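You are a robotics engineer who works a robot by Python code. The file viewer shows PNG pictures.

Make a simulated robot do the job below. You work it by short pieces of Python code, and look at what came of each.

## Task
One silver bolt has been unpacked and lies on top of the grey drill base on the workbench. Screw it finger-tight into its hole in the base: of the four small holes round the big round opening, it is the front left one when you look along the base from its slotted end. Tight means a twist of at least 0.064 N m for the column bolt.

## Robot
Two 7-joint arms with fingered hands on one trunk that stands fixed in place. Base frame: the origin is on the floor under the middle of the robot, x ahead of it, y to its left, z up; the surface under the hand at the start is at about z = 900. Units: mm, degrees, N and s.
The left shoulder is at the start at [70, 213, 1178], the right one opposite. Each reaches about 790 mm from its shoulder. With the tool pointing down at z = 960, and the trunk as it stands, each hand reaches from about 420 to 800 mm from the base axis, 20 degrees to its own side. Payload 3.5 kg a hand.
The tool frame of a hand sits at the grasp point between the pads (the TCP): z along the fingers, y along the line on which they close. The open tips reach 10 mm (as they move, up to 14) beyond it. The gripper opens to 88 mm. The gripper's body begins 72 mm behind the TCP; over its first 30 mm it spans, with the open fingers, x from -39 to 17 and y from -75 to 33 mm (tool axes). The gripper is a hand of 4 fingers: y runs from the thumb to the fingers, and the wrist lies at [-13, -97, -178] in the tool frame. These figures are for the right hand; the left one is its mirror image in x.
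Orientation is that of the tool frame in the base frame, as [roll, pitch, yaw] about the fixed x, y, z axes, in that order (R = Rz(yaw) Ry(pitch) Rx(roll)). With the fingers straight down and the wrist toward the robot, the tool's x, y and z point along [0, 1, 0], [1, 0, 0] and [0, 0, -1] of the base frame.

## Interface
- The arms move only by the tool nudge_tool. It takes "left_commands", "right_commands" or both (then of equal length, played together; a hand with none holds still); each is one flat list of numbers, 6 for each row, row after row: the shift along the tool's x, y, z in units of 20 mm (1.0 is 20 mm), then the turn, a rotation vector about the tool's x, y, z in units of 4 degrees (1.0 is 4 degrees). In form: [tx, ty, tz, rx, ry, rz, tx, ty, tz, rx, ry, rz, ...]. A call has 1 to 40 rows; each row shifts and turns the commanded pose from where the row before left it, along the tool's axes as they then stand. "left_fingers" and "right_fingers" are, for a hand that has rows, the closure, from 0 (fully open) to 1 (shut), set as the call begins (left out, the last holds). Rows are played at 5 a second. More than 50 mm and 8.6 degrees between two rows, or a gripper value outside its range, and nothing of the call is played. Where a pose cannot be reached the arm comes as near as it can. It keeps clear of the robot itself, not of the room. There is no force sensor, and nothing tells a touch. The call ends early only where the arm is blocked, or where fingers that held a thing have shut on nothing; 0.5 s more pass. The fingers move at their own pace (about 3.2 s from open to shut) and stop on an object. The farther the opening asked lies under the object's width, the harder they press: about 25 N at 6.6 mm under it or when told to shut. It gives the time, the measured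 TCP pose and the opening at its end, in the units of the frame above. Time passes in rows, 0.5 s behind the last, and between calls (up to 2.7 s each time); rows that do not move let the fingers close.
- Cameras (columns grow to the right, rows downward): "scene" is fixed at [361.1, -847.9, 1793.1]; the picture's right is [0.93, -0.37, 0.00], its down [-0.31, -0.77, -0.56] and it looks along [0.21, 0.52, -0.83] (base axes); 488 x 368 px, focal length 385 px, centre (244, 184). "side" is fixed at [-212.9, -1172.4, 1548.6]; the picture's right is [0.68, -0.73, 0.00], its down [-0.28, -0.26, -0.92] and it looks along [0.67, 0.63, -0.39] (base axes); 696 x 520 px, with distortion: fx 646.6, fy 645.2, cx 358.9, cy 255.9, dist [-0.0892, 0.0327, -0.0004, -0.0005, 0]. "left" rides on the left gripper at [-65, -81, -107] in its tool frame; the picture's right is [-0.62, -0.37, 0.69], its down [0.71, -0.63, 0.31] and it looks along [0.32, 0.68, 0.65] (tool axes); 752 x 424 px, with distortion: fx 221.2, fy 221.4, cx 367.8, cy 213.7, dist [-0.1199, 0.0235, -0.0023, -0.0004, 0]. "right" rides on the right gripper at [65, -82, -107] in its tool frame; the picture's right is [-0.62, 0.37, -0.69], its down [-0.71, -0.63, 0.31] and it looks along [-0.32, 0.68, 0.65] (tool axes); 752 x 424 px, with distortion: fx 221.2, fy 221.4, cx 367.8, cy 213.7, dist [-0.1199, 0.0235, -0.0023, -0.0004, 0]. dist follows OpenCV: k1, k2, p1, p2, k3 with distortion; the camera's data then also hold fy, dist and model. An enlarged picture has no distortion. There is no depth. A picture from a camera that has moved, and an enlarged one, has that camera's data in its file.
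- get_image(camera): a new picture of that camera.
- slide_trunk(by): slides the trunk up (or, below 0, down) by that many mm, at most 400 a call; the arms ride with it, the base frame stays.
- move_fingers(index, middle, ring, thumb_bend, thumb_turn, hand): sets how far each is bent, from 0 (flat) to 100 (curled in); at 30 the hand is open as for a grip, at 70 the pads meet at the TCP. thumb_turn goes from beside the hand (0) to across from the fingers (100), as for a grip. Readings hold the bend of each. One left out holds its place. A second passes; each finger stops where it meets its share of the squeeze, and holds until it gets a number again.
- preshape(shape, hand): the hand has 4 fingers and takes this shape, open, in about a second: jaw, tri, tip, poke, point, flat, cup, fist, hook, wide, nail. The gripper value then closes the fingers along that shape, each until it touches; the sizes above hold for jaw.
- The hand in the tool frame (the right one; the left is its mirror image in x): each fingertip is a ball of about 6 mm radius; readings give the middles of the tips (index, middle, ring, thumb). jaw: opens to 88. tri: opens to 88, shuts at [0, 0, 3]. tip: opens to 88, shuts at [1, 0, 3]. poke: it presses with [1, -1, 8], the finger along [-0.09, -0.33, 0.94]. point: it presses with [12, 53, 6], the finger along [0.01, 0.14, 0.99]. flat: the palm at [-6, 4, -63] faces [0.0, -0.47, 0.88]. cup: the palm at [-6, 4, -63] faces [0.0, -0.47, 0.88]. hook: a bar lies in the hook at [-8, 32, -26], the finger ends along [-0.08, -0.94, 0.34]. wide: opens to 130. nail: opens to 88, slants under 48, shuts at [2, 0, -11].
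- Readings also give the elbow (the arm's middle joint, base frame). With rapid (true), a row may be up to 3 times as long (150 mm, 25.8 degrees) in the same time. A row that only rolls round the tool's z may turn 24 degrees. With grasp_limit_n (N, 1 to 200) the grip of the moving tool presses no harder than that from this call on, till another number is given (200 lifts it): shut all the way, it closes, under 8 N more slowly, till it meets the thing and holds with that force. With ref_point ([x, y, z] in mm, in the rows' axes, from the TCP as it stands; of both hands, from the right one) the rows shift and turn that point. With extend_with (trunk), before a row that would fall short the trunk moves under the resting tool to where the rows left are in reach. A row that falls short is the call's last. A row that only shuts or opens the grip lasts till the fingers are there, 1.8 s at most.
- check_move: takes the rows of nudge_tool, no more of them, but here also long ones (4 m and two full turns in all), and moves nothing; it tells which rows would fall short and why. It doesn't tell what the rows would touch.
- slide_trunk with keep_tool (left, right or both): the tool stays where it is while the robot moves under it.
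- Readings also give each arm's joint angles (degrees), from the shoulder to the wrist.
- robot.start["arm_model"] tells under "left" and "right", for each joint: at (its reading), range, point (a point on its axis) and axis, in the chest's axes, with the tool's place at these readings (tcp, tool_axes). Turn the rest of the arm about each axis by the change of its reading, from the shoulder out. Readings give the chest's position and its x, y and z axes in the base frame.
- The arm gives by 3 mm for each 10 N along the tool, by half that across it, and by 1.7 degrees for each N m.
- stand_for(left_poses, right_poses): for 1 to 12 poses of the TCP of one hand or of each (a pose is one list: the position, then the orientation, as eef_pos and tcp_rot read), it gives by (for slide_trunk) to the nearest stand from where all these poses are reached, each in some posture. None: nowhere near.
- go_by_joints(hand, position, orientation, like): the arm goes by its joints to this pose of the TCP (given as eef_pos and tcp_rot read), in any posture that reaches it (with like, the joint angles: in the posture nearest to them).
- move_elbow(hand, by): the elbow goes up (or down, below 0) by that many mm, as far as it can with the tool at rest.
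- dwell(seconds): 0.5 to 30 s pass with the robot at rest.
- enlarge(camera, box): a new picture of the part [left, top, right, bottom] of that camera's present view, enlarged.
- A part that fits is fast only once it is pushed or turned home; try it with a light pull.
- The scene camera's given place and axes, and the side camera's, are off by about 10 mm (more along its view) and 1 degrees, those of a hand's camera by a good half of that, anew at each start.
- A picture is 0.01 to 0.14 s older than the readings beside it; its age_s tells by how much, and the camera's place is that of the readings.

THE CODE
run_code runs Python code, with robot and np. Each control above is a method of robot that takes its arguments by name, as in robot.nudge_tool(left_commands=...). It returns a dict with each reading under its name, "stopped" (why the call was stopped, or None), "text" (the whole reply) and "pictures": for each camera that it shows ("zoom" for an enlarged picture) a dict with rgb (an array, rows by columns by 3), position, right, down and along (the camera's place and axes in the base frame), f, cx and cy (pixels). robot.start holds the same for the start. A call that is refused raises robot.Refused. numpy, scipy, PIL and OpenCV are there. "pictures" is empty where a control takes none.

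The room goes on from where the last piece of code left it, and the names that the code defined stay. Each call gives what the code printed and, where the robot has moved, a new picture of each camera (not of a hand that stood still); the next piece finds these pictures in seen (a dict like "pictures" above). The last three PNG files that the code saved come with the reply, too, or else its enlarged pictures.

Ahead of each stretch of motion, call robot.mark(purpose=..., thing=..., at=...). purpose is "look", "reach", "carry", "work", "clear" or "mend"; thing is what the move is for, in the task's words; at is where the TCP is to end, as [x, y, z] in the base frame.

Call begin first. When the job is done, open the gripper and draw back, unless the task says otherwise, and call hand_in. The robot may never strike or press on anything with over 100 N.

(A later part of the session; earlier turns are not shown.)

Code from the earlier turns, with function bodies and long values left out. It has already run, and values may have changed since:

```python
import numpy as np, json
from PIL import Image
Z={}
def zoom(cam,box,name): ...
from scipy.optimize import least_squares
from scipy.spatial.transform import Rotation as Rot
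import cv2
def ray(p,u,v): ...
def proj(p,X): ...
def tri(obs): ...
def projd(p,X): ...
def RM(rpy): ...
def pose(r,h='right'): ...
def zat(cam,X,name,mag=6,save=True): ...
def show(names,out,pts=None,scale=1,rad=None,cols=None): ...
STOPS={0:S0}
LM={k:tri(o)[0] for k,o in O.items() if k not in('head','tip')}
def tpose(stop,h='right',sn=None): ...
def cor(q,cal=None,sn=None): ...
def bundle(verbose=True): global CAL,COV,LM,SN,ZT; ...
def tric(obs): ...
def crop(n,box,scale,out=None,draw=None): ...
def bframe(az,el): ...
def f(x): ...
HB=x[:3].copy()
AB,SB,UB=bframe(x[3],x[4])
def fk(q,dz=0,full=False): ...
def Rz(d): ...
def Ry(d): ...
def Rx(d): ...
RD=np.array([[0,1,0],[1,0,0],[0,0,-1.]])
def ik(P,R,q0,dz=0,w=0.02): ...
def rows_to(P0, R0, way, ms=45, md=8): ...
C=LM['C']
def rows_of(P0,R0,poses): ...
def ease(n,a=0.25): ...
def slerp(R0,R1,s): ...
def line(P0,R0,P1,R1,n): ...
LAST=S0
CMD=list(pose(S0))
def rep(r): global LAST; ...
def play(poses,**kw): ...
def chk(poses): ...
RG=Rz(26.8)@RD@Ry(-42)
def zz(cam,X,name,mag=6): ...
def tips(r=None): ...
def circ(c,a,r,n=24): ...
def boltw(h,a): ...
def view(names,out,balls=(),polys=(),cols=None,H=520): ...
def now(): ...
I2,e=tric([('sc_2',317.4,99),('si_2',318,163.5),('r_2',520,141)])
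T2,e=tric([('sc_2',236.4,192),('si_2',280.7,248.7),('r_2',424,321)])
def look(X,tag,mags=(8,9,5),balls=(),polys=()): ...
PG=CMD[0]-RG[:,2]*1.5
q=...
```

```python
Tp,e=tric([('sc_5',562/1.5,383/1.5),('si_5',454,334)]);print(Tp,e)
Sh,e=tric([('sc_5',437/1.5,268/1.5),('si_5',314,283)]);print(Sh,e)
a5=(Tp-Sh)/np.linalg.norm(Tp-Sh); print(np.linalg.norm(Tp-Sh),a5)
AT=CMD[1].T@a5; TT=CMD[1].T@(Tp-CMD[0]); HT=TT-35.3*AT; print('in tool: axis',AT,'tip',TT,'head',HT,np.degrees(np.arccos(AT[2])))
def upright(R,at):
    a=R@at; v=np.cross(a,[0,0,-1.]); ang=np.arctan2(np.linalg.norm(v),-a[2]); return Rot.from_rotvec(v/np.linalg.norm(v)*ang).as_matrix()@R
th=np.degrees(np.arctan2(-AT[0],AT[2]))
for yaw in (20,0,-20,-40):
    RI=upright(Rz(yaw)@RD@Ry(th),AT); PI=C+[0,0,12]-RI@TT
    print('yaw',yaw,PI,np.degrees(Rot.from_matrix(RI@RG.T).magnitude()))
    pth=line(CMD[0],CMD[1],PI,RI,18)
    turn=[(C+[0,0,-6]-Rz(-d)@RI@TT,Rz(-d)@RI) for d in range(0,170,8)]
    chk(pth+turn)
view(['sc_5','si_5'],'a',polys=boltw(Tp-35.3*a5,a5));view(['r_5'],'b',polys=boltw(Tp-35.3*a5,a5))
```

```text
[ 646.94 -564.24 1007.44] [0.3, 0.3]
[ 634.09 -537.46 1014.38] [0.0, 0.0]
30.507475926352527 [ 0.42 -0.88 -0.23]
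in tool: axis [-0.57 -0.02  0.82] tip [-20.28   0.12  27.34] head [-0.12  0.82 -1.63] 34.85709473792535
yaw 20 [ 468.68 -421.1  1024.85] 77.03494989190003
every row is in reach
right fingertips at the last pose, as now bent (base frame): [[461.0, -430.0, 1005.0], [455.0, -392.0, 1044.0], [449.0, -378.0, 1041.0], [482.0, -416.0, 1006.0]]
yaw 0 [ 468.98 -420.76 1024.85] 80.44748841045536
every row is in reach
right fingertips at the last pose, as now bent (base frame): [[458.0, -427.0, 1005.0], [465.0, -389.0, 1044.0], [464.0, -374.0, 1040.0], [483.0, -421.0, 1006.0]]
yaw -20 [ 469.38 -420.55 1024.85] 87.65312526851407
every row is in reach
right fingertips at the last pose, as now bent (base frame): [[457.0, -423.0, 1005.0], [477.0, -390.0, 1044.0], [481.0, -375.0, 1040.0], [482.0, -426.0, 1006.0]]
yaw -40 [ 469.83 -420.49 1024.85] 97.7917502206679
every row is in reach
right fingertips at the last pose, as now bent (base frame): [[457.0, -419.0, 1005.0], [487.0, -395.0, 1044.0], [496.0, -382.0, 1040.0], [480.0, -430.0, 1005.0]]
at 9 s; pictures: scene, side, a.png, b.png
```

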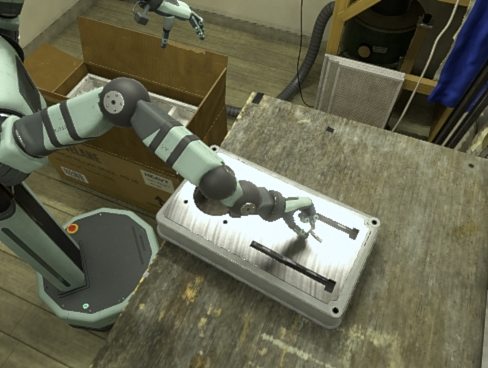

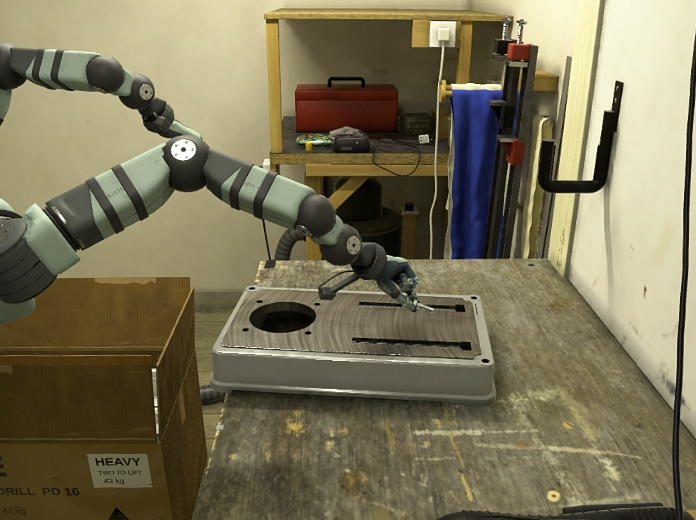

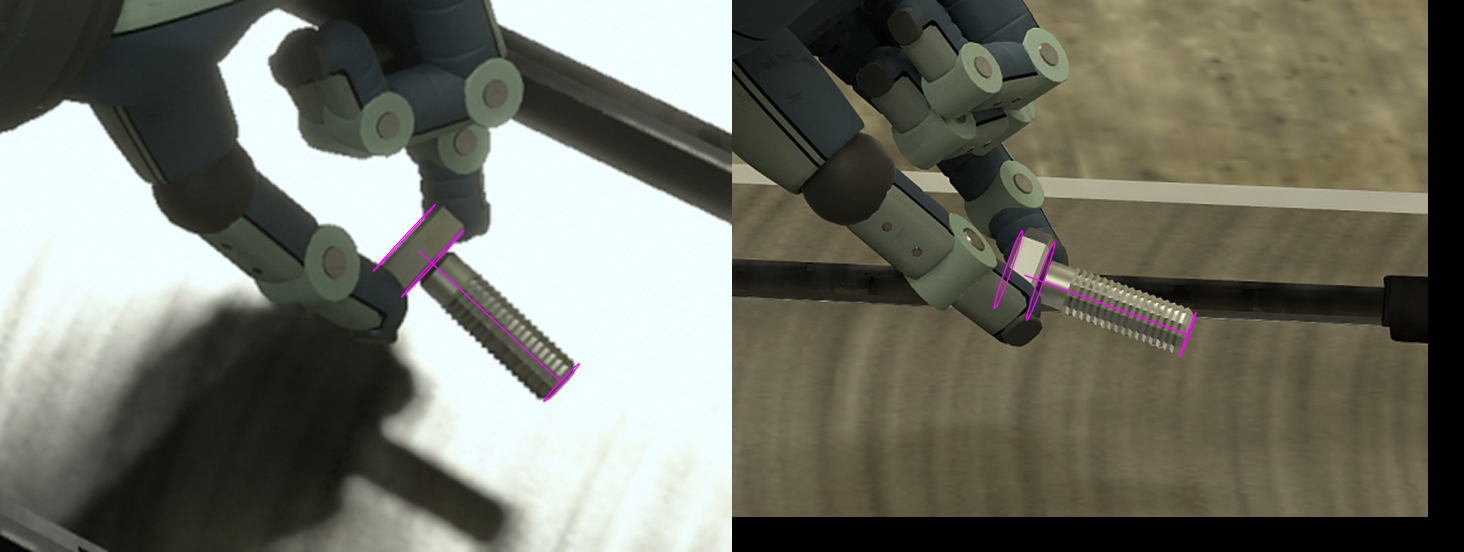

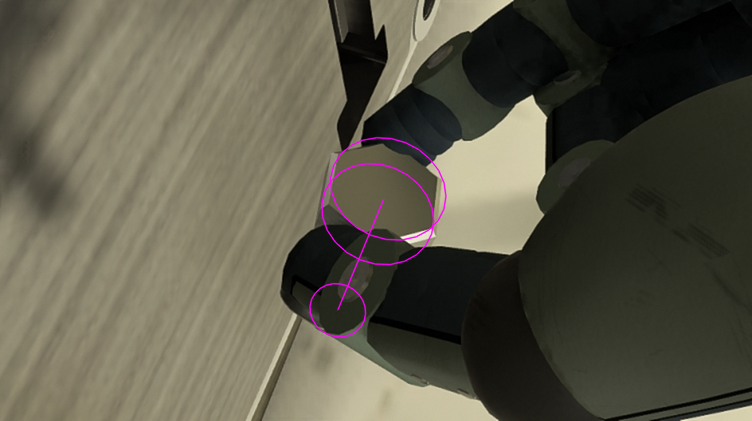

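```python
RI=upright(Rz(20)@RD@Ry(th),AT); PI=C+[0,0,8]-RI@TT
pth=[(P+[0,0,14*np.sin(np.pi*s)],R) for (P,R),s in zip(line(CMD[0],CMD[1],PI,RI,18),ease(18))]
robot.mark(purpose='carry',thing='silver bolt',at=[float(v) for v in PI])
r=play(pth)
now(); zz('side',C+[0,0,22],'si_6',9); zz('scene',C+[0,0,22],'sc_6',6); zz('right',C+[0,0,22],'r_6',4)
W=boltw(CMD[0]+CMD[1]@HT,CMD[1]@AT)+[circ(LM[k],[0,0,1],6.25) for k in 'ABCD']
view(['si_6'],'a',polys=W);view(['r_6'],'b',polys=W)
```

```text
stop 6 t 12.7 None [467.5, -420.0, 1022.7] [178.2, -35.0, 111.0] w 13.9 [64.0, 100.0, 100.0, 64.0, 100.0] 
 tips [[-0.6, 12.1, 3.5], [-7.2, -2.2, -49.6], [-20.5, -4.5, -55.3], [0.4, -12.9, 3.1]] 
 q [134.5, 46.7, -30.8, 69.7, -69.5, -44.1, -7.9] chest [3.9, -2.6, 1178.6]
 meas-cmd [-1.18  1.1   1.85] [ 0.28 -0.26 -0.03]
at 13 s; pictures: scene, right, side, a.png, b.png
```

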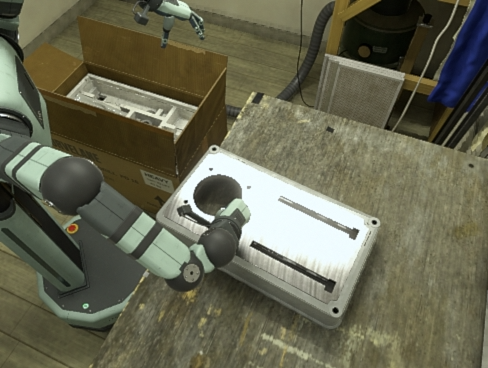

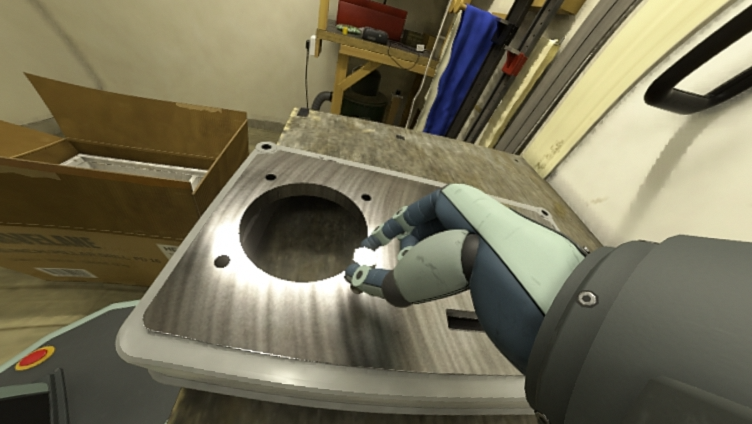

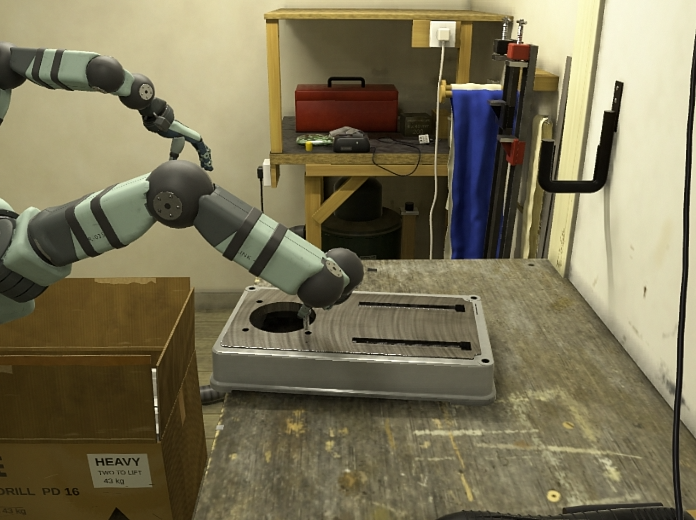

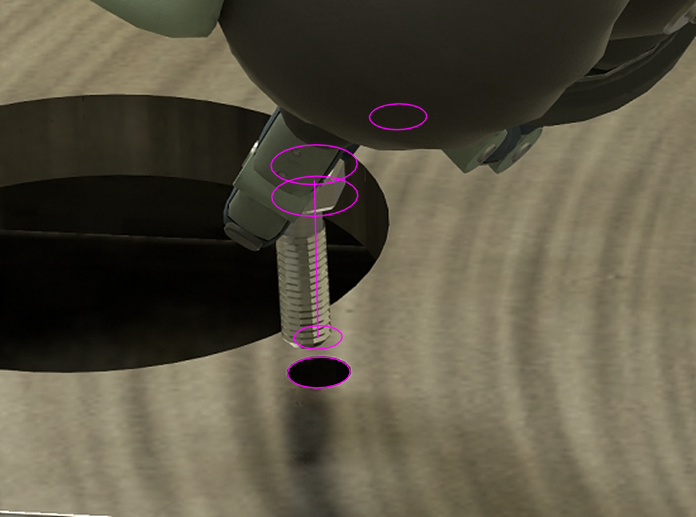

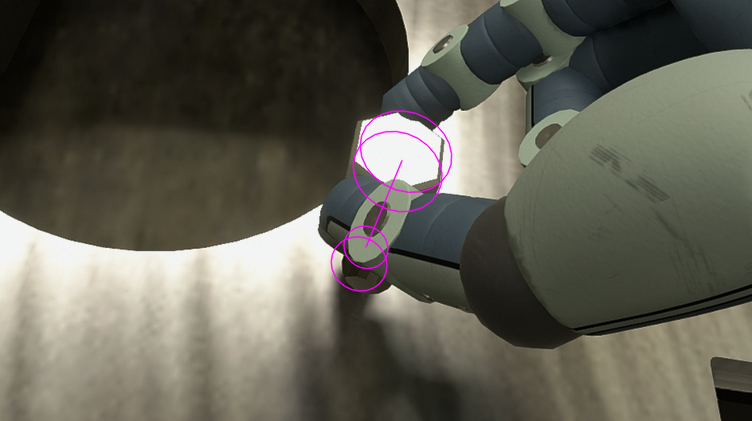

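```python
def holefit(n,X,rad=6.25,dbg=False):
    q=cor(n); g=cv2.GaussianBlur(q['rgb'].astype(np.float32).mean(2),(0,0),0.8)
    from scipy.ndimage import map_coordinates
    c=proj(q,X)[0]; ring=proj(q,circ(X,[0,0,1],rad,48))[:-1]-c
    def sc(o): 
        a=c+o+ring*1.12;b=c+o+ring*.88
        return np.mean(np.log(map_coordinates(g,a.T[::-1]-.5,order=1)+10)-np.log(map_coordinates(g,b.T[::-1]-.5,order=1)+10))
    best=max(((sc(np.array([i,j])),i,j) for i in range(-30,31,1) for j in range(-30,31,1)))
    c=c+best[1:]; ts=np.linspace(.8,1.2,81); E=[]
    for d in ring:
        pr=map_coordinates(g,(c+ts[:,None]*d).T[::-1]-.5,order=3); k=np.argmax(np.gradient(pr)); E.append(c+ts[k]*d)
    E=np.array(E); W=[]
    for u,v in E:
        o,d=ray(q,u,v); W.append((o+d*(X[2]-o[2])/d[2])[:2])
    W=np.array(W); s=least_squares(lambda x:np.linalg.norm(W-x[:2],axis=1)-x[2],[*W.mean(0),rad],loss='soft_l1',f_scale=.1)
    uv=proj(q,np.r_[s.x[:2],X[2]])[0]
    if dbg: print(n,'off',s.x[:2]-X[:2],'r',round(s.x[2],2),'res',np.std(s.fun).round(2))
    return uv
PN=[]
for k in ['A','B','D']:
    zz('right',LM[k],'r6'+k,6); PN.append(('r6'+k,holefit('r6'+k,LM[k],dbg=True),LM[k]))
for n in('sc_h','si_h','r_h'):
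    for k in 'ABCD': holefit(n,LM[k],dbg=True)
holefit('si_6',C,dbg=True)
zz('right',C+[0,0,18],'r_6z',6)
crop('r_6z',[250,20,520,400],2.5,'a');crop('si_6',[210,130,380,400],4,'b');print(cor('r_6z')['position']-C)
```

```text
r6A off [ 1.68 -3.36] r 6.28 res 0.04
r6B off [ 0.71 -3.19] r 6.26 res 0.04
r6D off [ 2.13 -2.26] r 6.29 res 0.03
sc_h off [ 0.25 -0.14] r 6.04 res 0.09
sc_h off [ 0.29 -0.5 ] r 6.04 res 0.09
sc_h off [ 0.01 -0.31] r 6.11 res 0.04
sc_h off [-0.09  0.07] r 6.05 res 0.04
si_h off [-0.34 -0.59] r 6.26 res 0.06
si_h off [-0.06 -0.46] r 6.26 res 0.06
si_h off [ 0.06 -0.14] r 6.3 res 0.05
si_h off [-0.32 -0.1 ] r 6.3 res 0.04
r_h off [ 0.23 -0.38] r 6.2 res 0.06
r_h off [ 0.12 -0.51] r 6.21 res 0.04
r_h off [ 0.21 -0.35] r 6.3 res 0.05
r_h off [ 0.16 -0.25] r 6.29 res 0.04
si_6 off [ 0.08 -0.14] r 6.32 res 0.05
[-80.06 -32.92 171.73]
at 13 s; pictures: a.png, b.png
```

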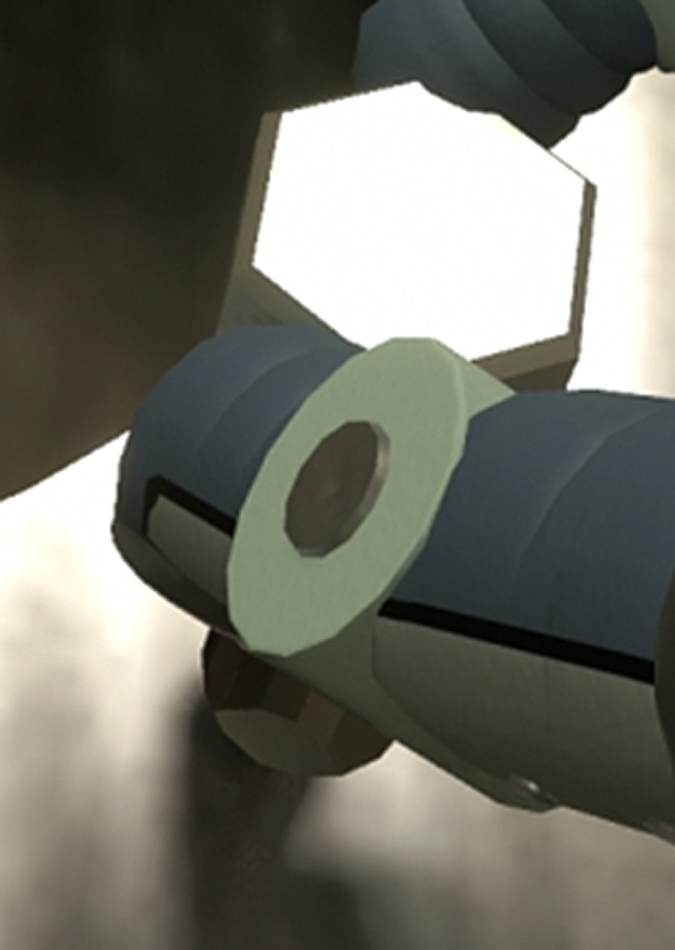

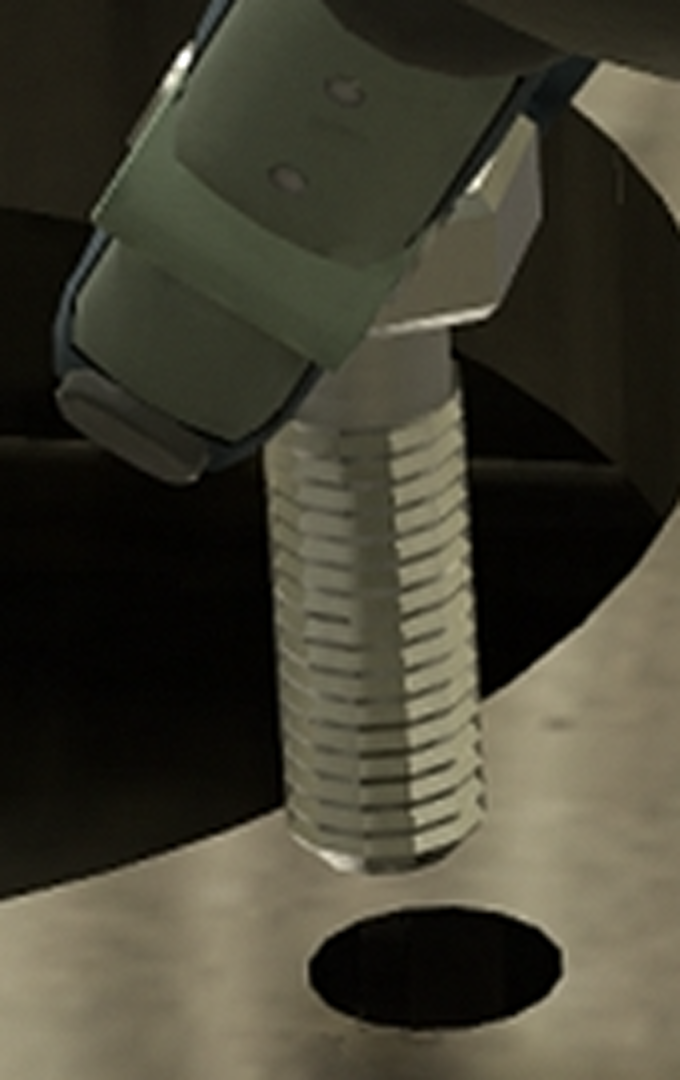

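```python
HO={'A':LM['A']+[.05,-.37,0],'B':LM['B']+[.1,-.5,0],'C':LM['C']+[.1,-.2,0],'D':LM['D']+[-.1,-.1,0]}
print([np.linalg.norm(HO[a]-HO[b]) for a,b in('AB','BC','CD','DA','AC','BD')])
C=HO['C']
def adj(n,x):
    q=cor(n); D=Rot.from_rotvec(np.radians(x[3:6])).as_matrix(); q.update(position=q['position']+x[:3],right=D@q['right'],down=D@q['down'],along=D@q['along']); return q
def onplane(q,uv,z):
    o,d=ray(q,*uv); return o+d*(z-o[2])/d[2]
Cedge=np.array([(203,670),(320,777),(392,741),(232,740)])/2.5+(250,20)
def f(x):
    r=[]
    for (n,uv,_),k in zip(PN,'ABD'): r+=list((onplane(adj(n,x),uv,C[2])-HO[k])[:2]/.1)
    r+=[(np.linalg.norm(onplane(adj('r_6z',x),uv,C[2])-C)-6.27)/.2 for uv in Cedge]
    return np.r_[r,x[:3]/2,x[3:]/.4]
s=least_squares(f,np.zeros(6)); X6=s.x; print(X6,s.fun)
top=np.array([(281,113),(417,81),(586,182),(569,331),(252,266)])/2.5+(250,20); ti=[0,1,2,3,5]
sv=[((537,125),2,-2.5),((497,210),3,-2.5),((544,215),2,2.5),((494,311),3,2.5)]
def bpt(x,i,h,rad):
    D=Rot.from_rotvec(np.radians([x[3],x[4],0])).as_matrix(); t=np.radians(x[5]-60*i)
    return x[:3]+D@[rad*np.cos(t),rad*np.sin(t),-h]
def f(x):
    r=[]; q=adj('r_6z',X6); qs=cor('si_6')
    for uv,i in zip(top,ti): r+=list(proj(q,bpt(x,i,-3.4,x[6]))[0]-uv)
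    for uv,i,h in sv: r+=list((proj(qs,bpt(x,i,h,9.75))[0]-(np.array(uv)/4+(210,130)))/1.5)
    r+=[(proj(qs,bpt(x,0,11,0))[0][0]-(364/4+210))*2]
    r+=list((proj(qs,bpt(x,0,35.1,0))[0]-(np.array([388.5,837])/4+(210,130)))*[2,1])
    return np.r_[r,x[3:5]/2]
s=min((least_squares(f,np.r_[C+[0,0,43],0,0,a,8.6]) for a in range(0,360,60)),key=lambda s:s.cost); x=s.x
print(x,s.fun); H6=x[:3];T6=bpt(x,0,35.1,0); print('head',H6-C,'tip',T6-C)
```

```text
[np.float64(113.61702482362877), np.float64(113.70801783428446), np.float64(113.50721605345623), np.float64(113.80355142478649), np.float64(160.57373069267118), np.float64(160.9022492186897)]
[-2.13  1.56  1.41 -0.08 -0.1   0.18] [-0.58  0.07 -0.03  0.44  1.2   0.43 -0.44  1.23  0.75  0.65 -1.06  0.78  0.7  -0.21 -0.26  0.46]
[ 468.42 -418.62 1021.01   -2.32   -0.06   96.      8.79] [-2.26  2.16  7.53 -1.64 -3.13 -1.72 -1.01 -0.39 -0.53  1.33 -0.11  0.04  0.4   0.25 -0.49  0.19  1.7  -1.34 -0.24 -0.56  0.92 -1.16 -0.03]
head [-1.46  3.36 42.18] tip [-1.42  1.94  7.11]
at 13 s; pictures: none, as the robot has not moved
```

```python
top=top[[0,2,3,4]];ti=[0,2,3,5]
yt=CMD[1][:2,1]
def f2(x): 
    r=f(x)[:-2]; return np.r_[r,(x[3:5]@yt)/3,(x[3]*yt[1]-x[4]*yt[0])/1]
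s=least_squares(f2,x); x=s.x
print(x,s.fun,np.sqrt(np.diag(np.linalg.inv(s.jac.T@s.jac)))); H6=x[:3];T6=bpt(x,0,35.1,0); print('head',H6-C,'tip',T6-C)
```

```text
[ 468.45 -418.75 1021.22   -2.03   -0.16   94.48    8.84] [-0.05  0.31 -0.59 -0.5  -0.41  1.12 -0.3  -0.47  0.54 -0.1   0.19  0.2   0.12  0.02  1.46 -1.41  0.56 -0.28 -0.21 -0.65 -0.54] [0.14 0.1  0.2  0.44 0.37 0.45 0.06]
head [-1.43  3.24 42.39] tip [-1.33  1.99  7.31]
at 13 s; pictures: none, as the robot has not moved
```

```python
AT=CMD[1].T@(T6-H6)/35.1; TT=CMD[1].T@(T6-CMD[0]); HT=TT-35.1*AT
RI=upright(CMD[1],AT)
def at_depth(d,R=None):
    R=RI if R is None else R
    return (C+[0,0,-d]-R@TT,R)
robot.mark(purpose='carry',thing='silver bolt',at=[float(v) for v in at_depth(2)[0]])
r=play([at_depth(d) for d in(-5,-2.5,0,2)])
def look2(tag,X,polys=(),balls=()):
    now(); zz('side',X,'si_'+tag,10); zz('right',X,'r_'+tag,6); view(['si_'+tag,'r_'+tag],'a',balls,polys)
look2('7',C+[0,0,18],boltw(CMD[0]+CMD[1]@HT,CMD[1]@AT))
```

```text
stop 7 t 14.1 None [467.8, -424.9, 1012.4] [177.6, -36.8, 111.3] w 13.9 [64.0, 100.0, 100.0, 64.0, 100.0] 
 tips [[-0.6, 12.1, 3.5], [-7.2, -2.2, -49.6], [-20.5, -4.5, -55.3], [0.4, -12.9, 3.1]] 
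 q [131.4, 49.9, -26.6, 66.5, -69.7, -46.0, -6.9] chest [4.0, -2.7, 1178.6]
 meas-cmd [-2.31 -0.58  0.92] [ 0.1  -0.23 -0.09]
at 14 s; pictures: scene, right, side, a.png
```

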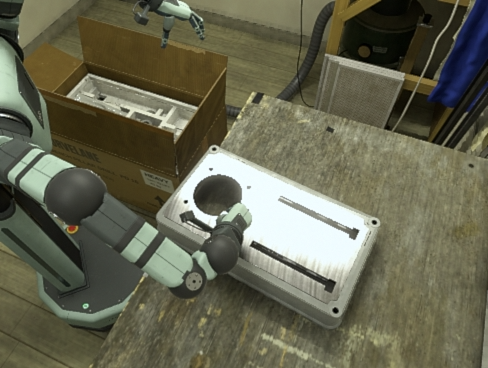

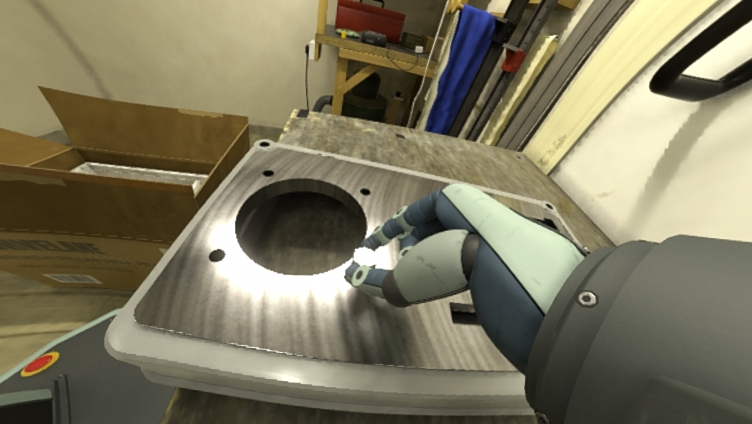

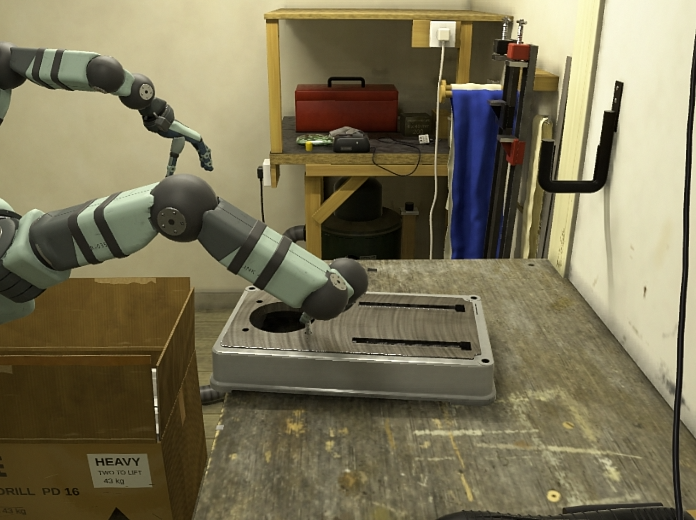

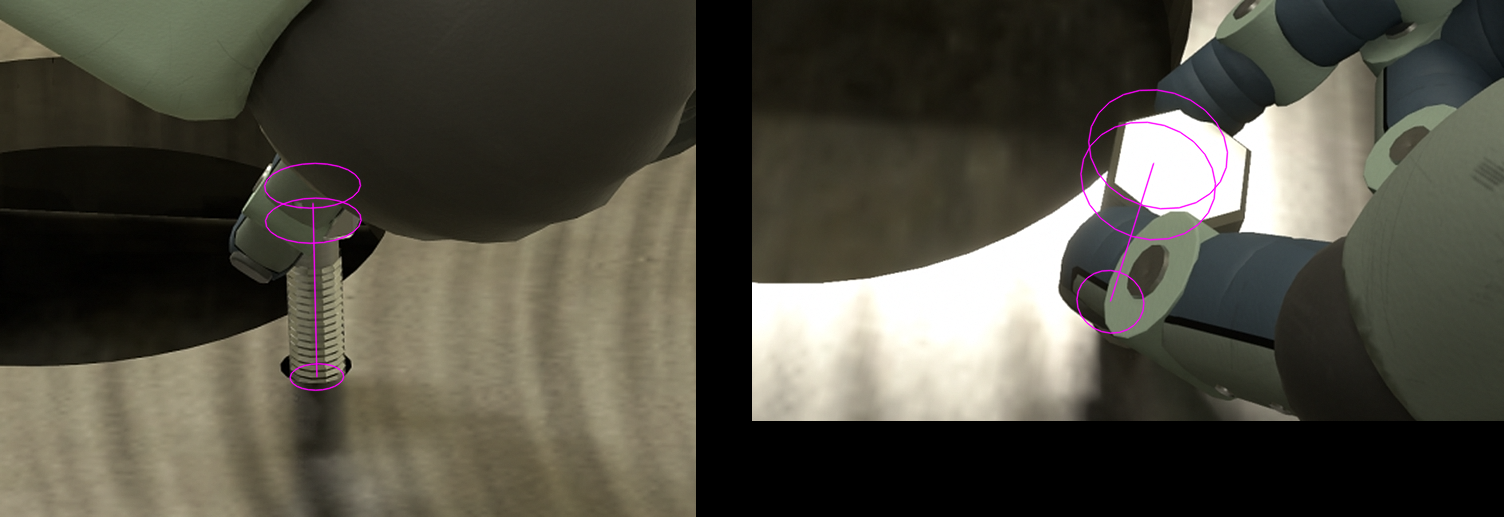

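```python
def zb(cam,box,name):
    q=robot.enlarge(camera=cam,box=box)['pictures']['zoom']; q['cam']=cam;q['stop']=len(STOPS)-1;Z[name]=q; return q
def look3(tag,prev=None,polys=()):
    now(); zb('side',[274,292,344,344],'si_'+tag); zb('right',[302,228,428,299],'r_'+tag)
    view((['si_'+prev,'r_'+prev] if prev else [])+['si_'+tag,'r_'+tag],'a',(),polys,cols=2)
look3('7')
robot.mark(purpose='carry',thing='silver bolt',at=[float(v) for v in at_depth(5.5)[0]])
r=play([at_depth(d) for d in(3.8,5.5)])
look3('8','7')
def track(a,b,box,m=60):
    l,t,r_,b_=box; A=Z[a]['rgb'][t:b_,l:r_]; l0=max(l-m,0);t0=max(t-m,0); B=Z[b]['rgb'][t0:b_+m,l0:r_+m]
    M=cv2.matchTemplate(B,A,cv2.TM_CCOEFF_NORMED); _,v,_,(i,j)=cv2.minMaxLoc(M); return i+l0-l,j+t0-t,round(v,2)
```

```text
stop 8 t 15.3 None [469.2, -422.8, 1009.9] [177.6, -36.8, 111.4] w 13.9 [64.0, 100.0, 100.0, 64.0, 100.0] 
 tips [[-0.6, 12.1, 3.5], [-7.2, -2.2, -49.6], [-20.5, -4.5, -55.3], [0.4, -12.9, 3.1]] 
 q [130.7, 50.1, -26.1, 66.3, -69.6, -45.8, -7.2] chest [3.7, -2.6, 1178.6]
 meas-cmd [-0.91  1.52  1.92] [ 0.1  -0.23  0.01]
at 15 s; pictures: scene, right, side, a.png
```

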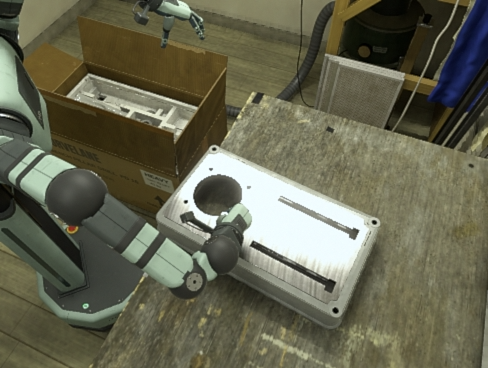

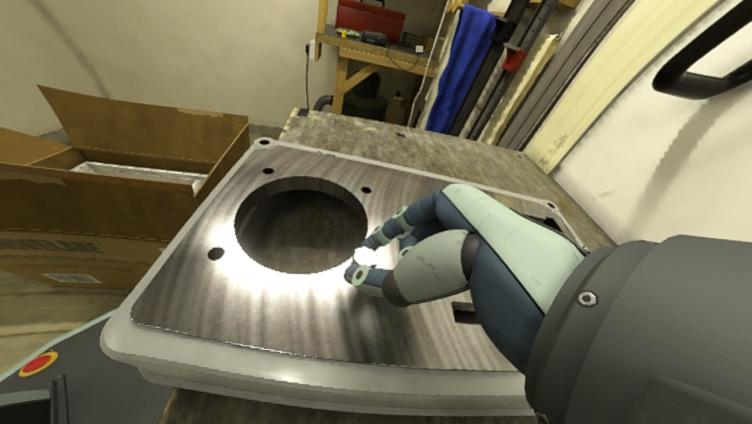

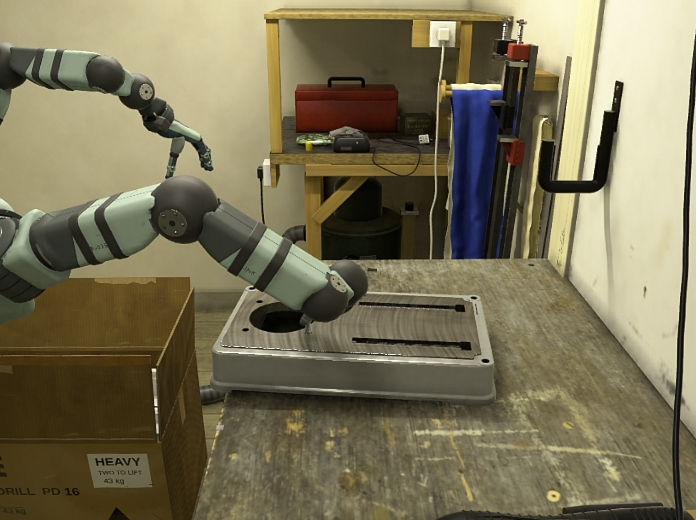

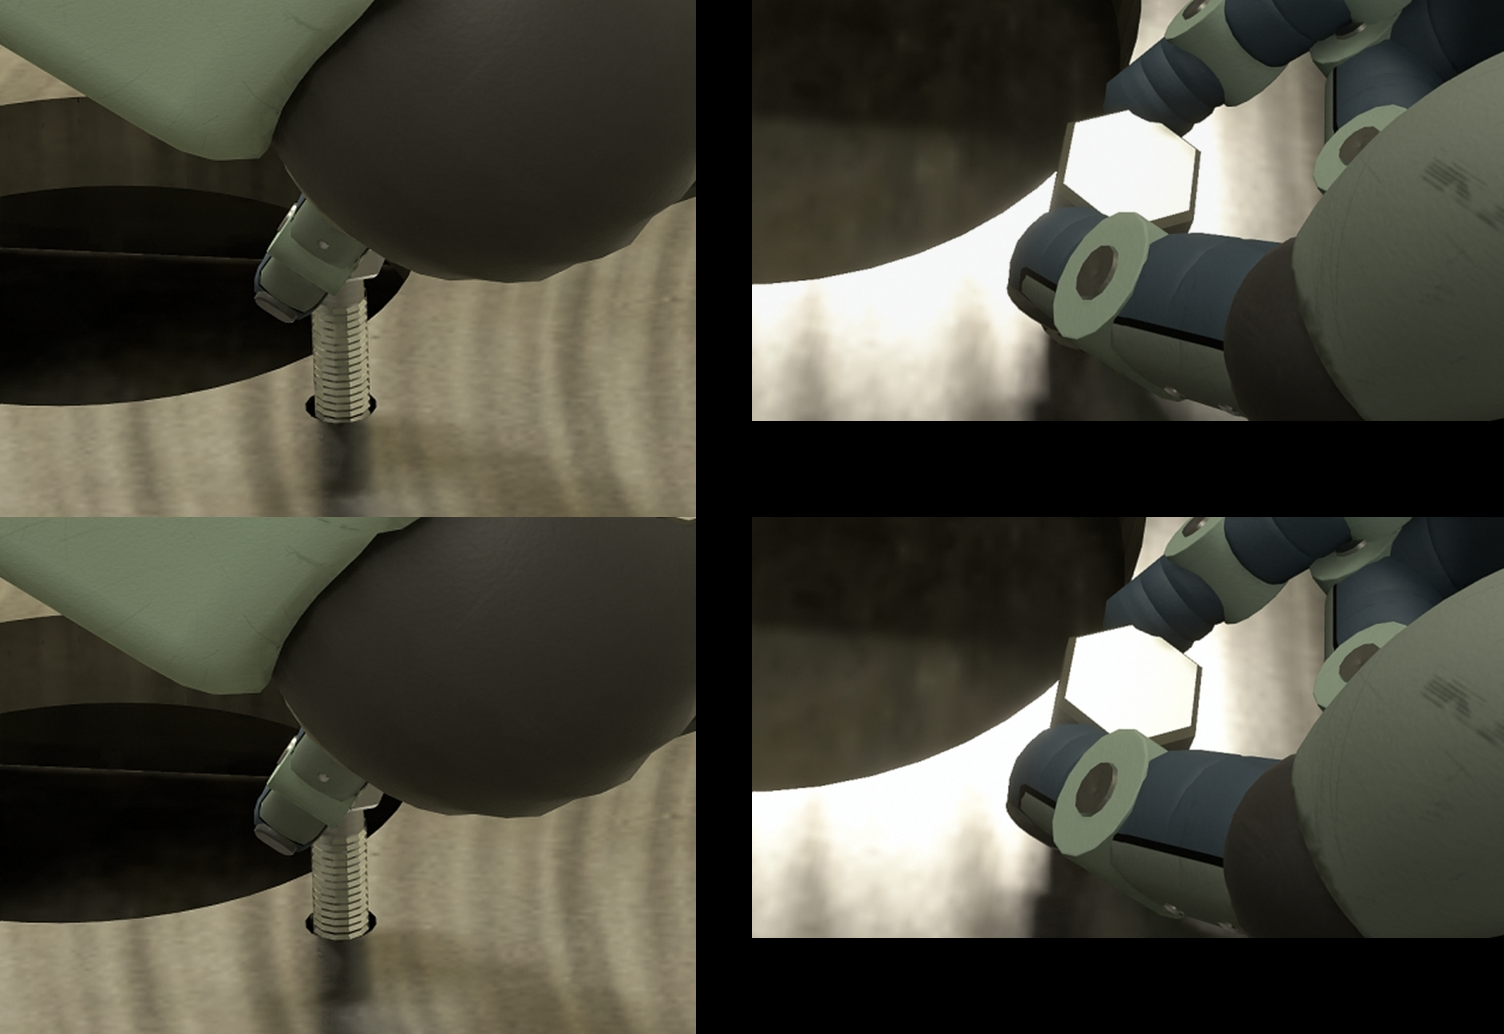

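```python
def track(a,b,box,m=40,up=4):
    l,t,r_,b_=box; f=lambda x:cv2.resize(x,None,fx=up,fy=up,interpolation=cv2.INTER_CUBIC)
    A=f(Z[a]['rgb'][t:b_,l:r_]); l0=max(l-m,0);t0=max(t-m,0); B=f(Z[b]['rgb'][t0:b_+m,l0:r_+m])
    M=cv2.matchTemplate(B,A,cv2.TM_CCOEFF_NORMED); _,v,_,(i,j)=cv2.minMaxLoc(M); return i/up+l0-l,j/up+t0-t,round(v,2)
print('px/mm',proj(cor('si_7'),C+[0,0,20])-proj(cor('si_7'),C+[0,0,21]))
print('bolt',track('si_7','si_8',[335,270,365,325]),'thumb',track('si_7','si_8',[255,240,310,320]),'wrist',track('si_7','si_8',[100,40,330,140]))
print('head in hand',track('r_7','r_8',[410,135,455,215]),'thumb',track('r_7','r_8',[290,230,400,320]))
Image.fromarray(np.hstack([crop(n,[280,230,410,440],4) for n in('si_7','si_8')])).save('a.png')
```

```text
px/mm [[0.11 4.94]]
bolt (-0.25, 13.25, 0.97) thumb (-0.25, 15.5, 0.98) wrist (1.25, 17.5, 1.0)
head in hand (1.5, -1.25, 0.99) thumb (-0.75, 0.0, 1.0)
at 15 s; pictures: a.png
```

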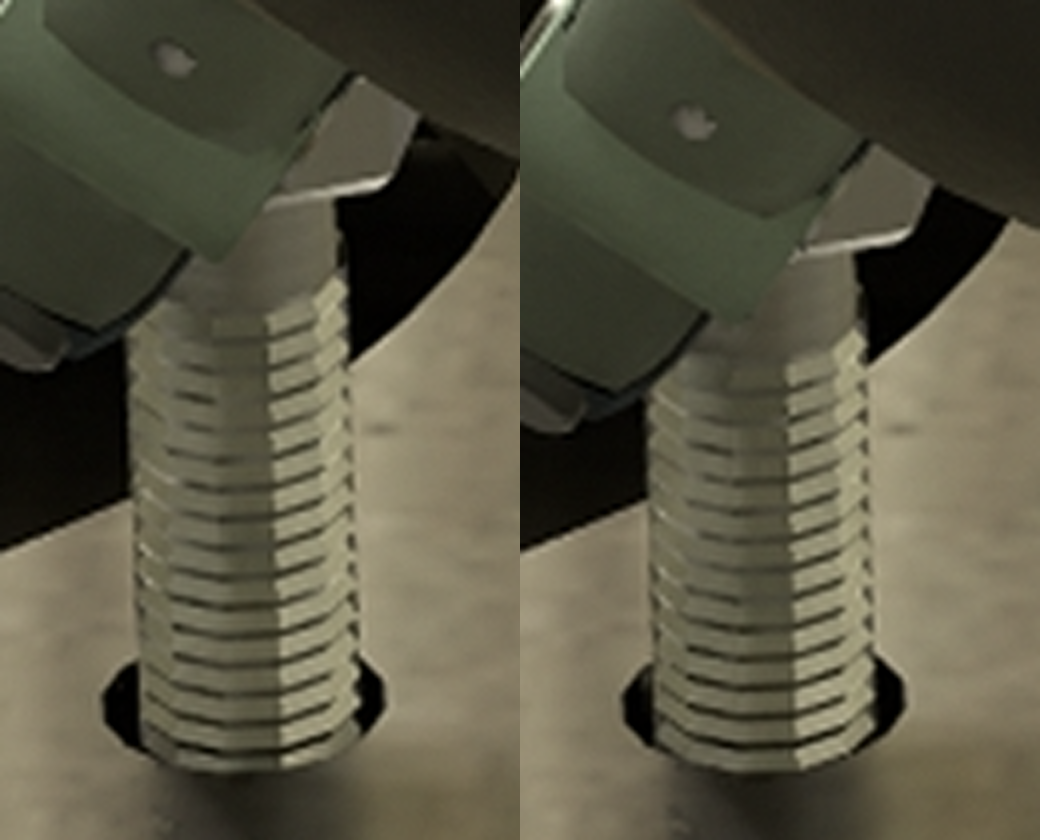

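```python
dl=np.array([-1.0,1.9,2.2]); TT=TT-CMD[1].T@dl; HT=TT-35.1*AT; CMD[0]=CMD[0]+dl; print('head in tool',HT)
RI0=RI.copy()
pth=[at_depth(5.9+1.5*d/360,Rz(-d)@RI0) for d in 80*ease(12,.15)]
robot.mark(purpose='work',thing='silver bolt',at=[float(v) for v in pth[-1][0]])
r=play(pth); print(r['text'].split('right_elbow')[1])
look3('9','8')
```

```text
head in tool [-0.95  0.82  1.5 ]
stop 9 t 17.9 None [468.9, -421.6, 1009.7] [178.1, -37.0, 31.2] w 14.5 [63.0, 100.0, 100.0, 64.0, 100.0] 
 tips [[0.0, 12.4, 3.0], [-7.2, -2.2, -49.6], [-20.5, -4.5, -55.3], [-0.6, -12.5, 1.6]] 
 q [148.4, 14.1, -40.0, 129.0, -25.1, 32.1, 32.6] chest [3.3, -1.0, 1178.6]
 meas-cmd [-0.42 -0.3   0.25] [ 0.24 -0.11  0.11]
: [235.3, -301.5, 1406.6]
right joints allow a turn about the tool's z of: [200.0, -240.0]
trunk travel left (down, up): [-741.0, 99.0]
chest position: [3.3, -1.0, 1178.6]
chest axes: [[1.0, -0.0001, -0.0029], [0.0001, 1.0, 0.0007], [0.0029, -0.0007, 1.0]]
at 18 s; pictures: scene, right, side, a.png
```

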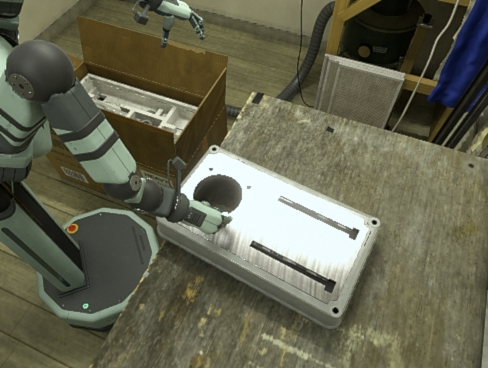

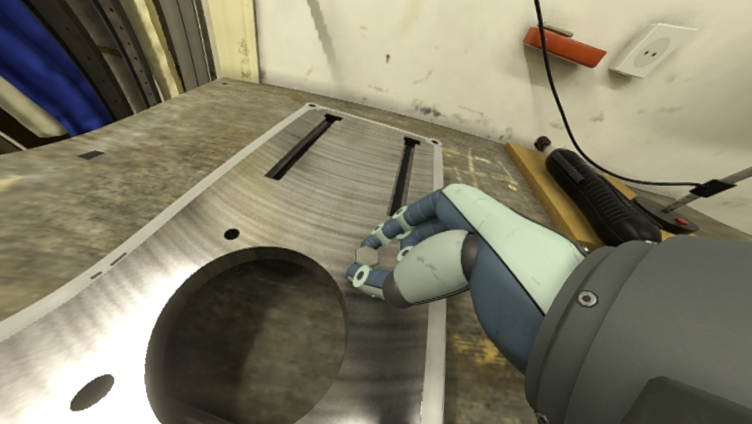

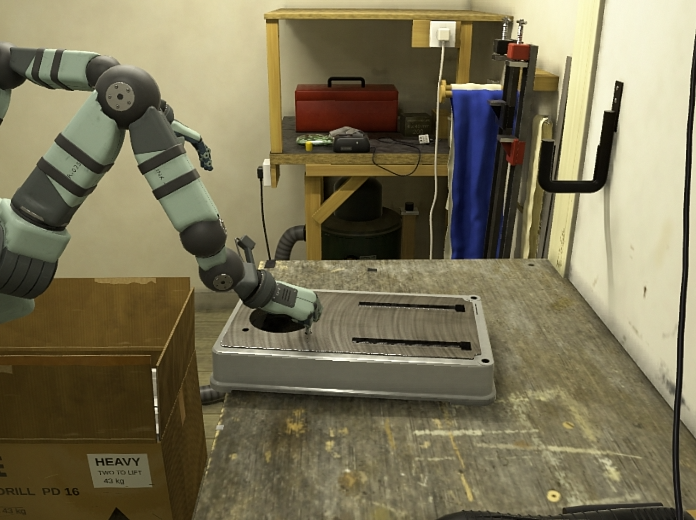

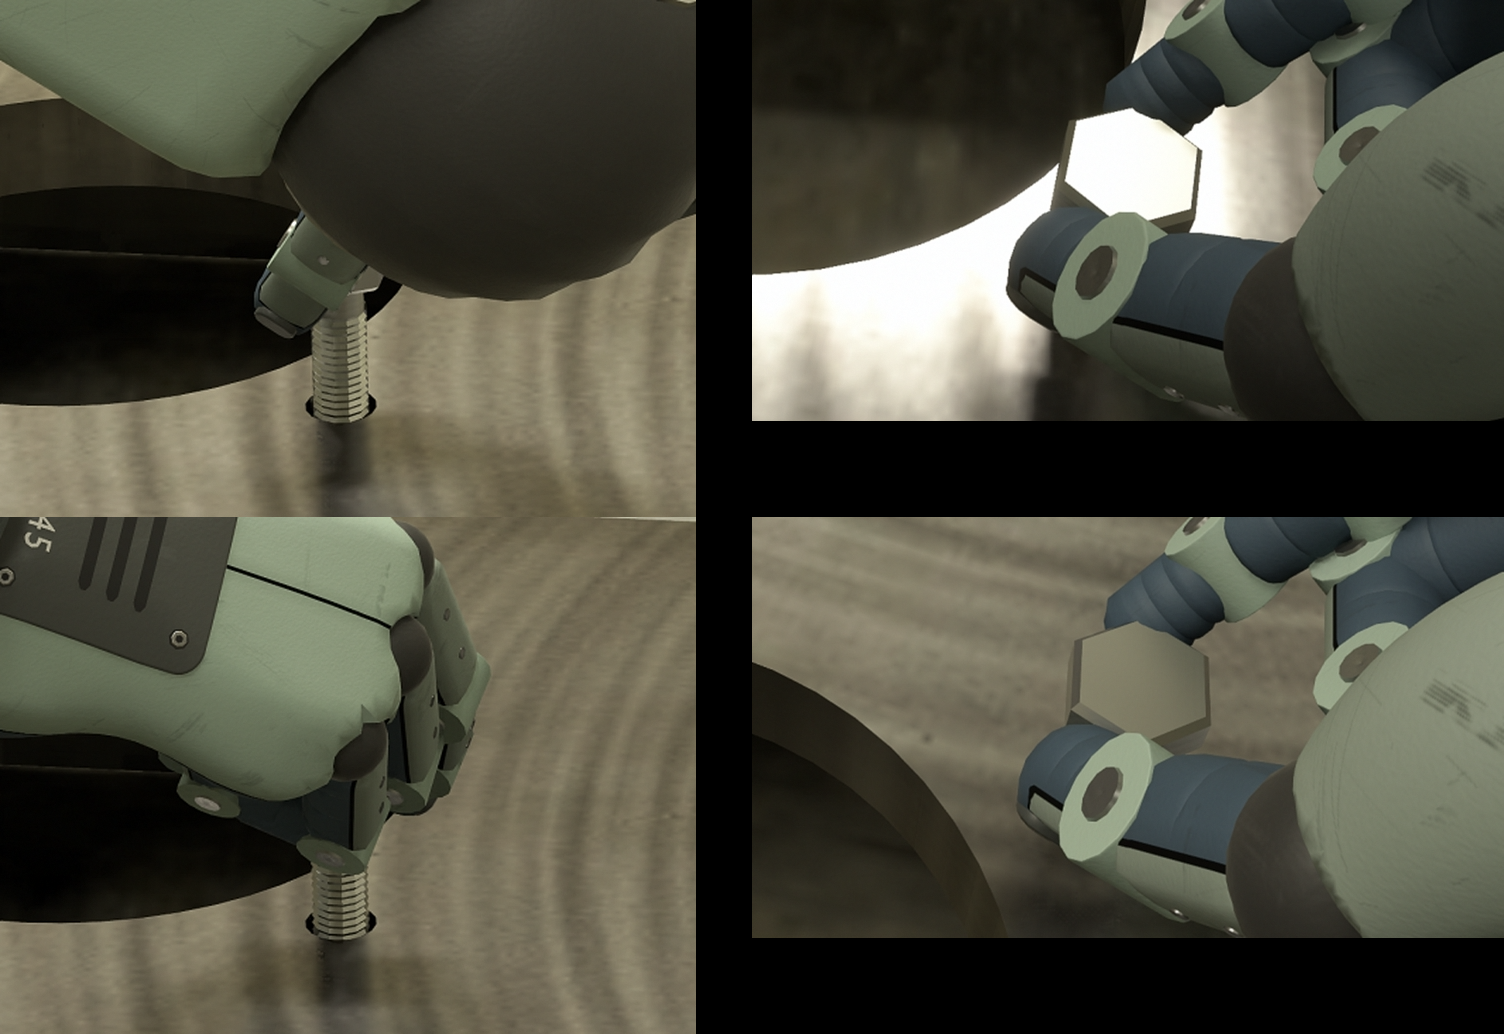

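```python
pth=[at_depth(5.9+1.5*d/360,Rz(-d)@RI0) for d in 80+110*ease(16,.12)]
c=chk(pth)
if c['text'].startswith('every'):
    robot.mark(purpose='work',thing='silver bolt',at=[float(v) for v in pth[-1][0]])
    r=play(pth)
    look3('10','9'); zz('scene',C+[0,0,15],'sc_10',8); view(['sc_10'],'b')
```

```text
every row is in reach
right fingertips at the last pose, as now bent (base frame): [[458.0, -427.0, 1006.0], [467.0, -388.0, 1043.0], [467.0, -373.0, 1039.0], [482.0, -421.0, 1006.0]]
stop 10 t 21.4 None [469.4, -420.7, 1006.9] [177.7, -36.6, -78.5] w 14.5 [63.0, 100.0, 100.0, 64.0, 100.0] 
 tips [[0.0, 12.4, 3.0], [-7.2, -2.2, -49.6], [-20.5, -4.5, -55.3], [0.6, -12.2, 1.9]] 
 q [116.1, -10.7, -20.5, 75.5, 51.5, -68.3, 130.9] chest [3.7, -1.2, 1178.2]
 meas-cmd [-1.31  1.   -2.09] [0.15 0.2  0.17]
at 21 s; pictures: scene, right, side, a.png, b.png
```

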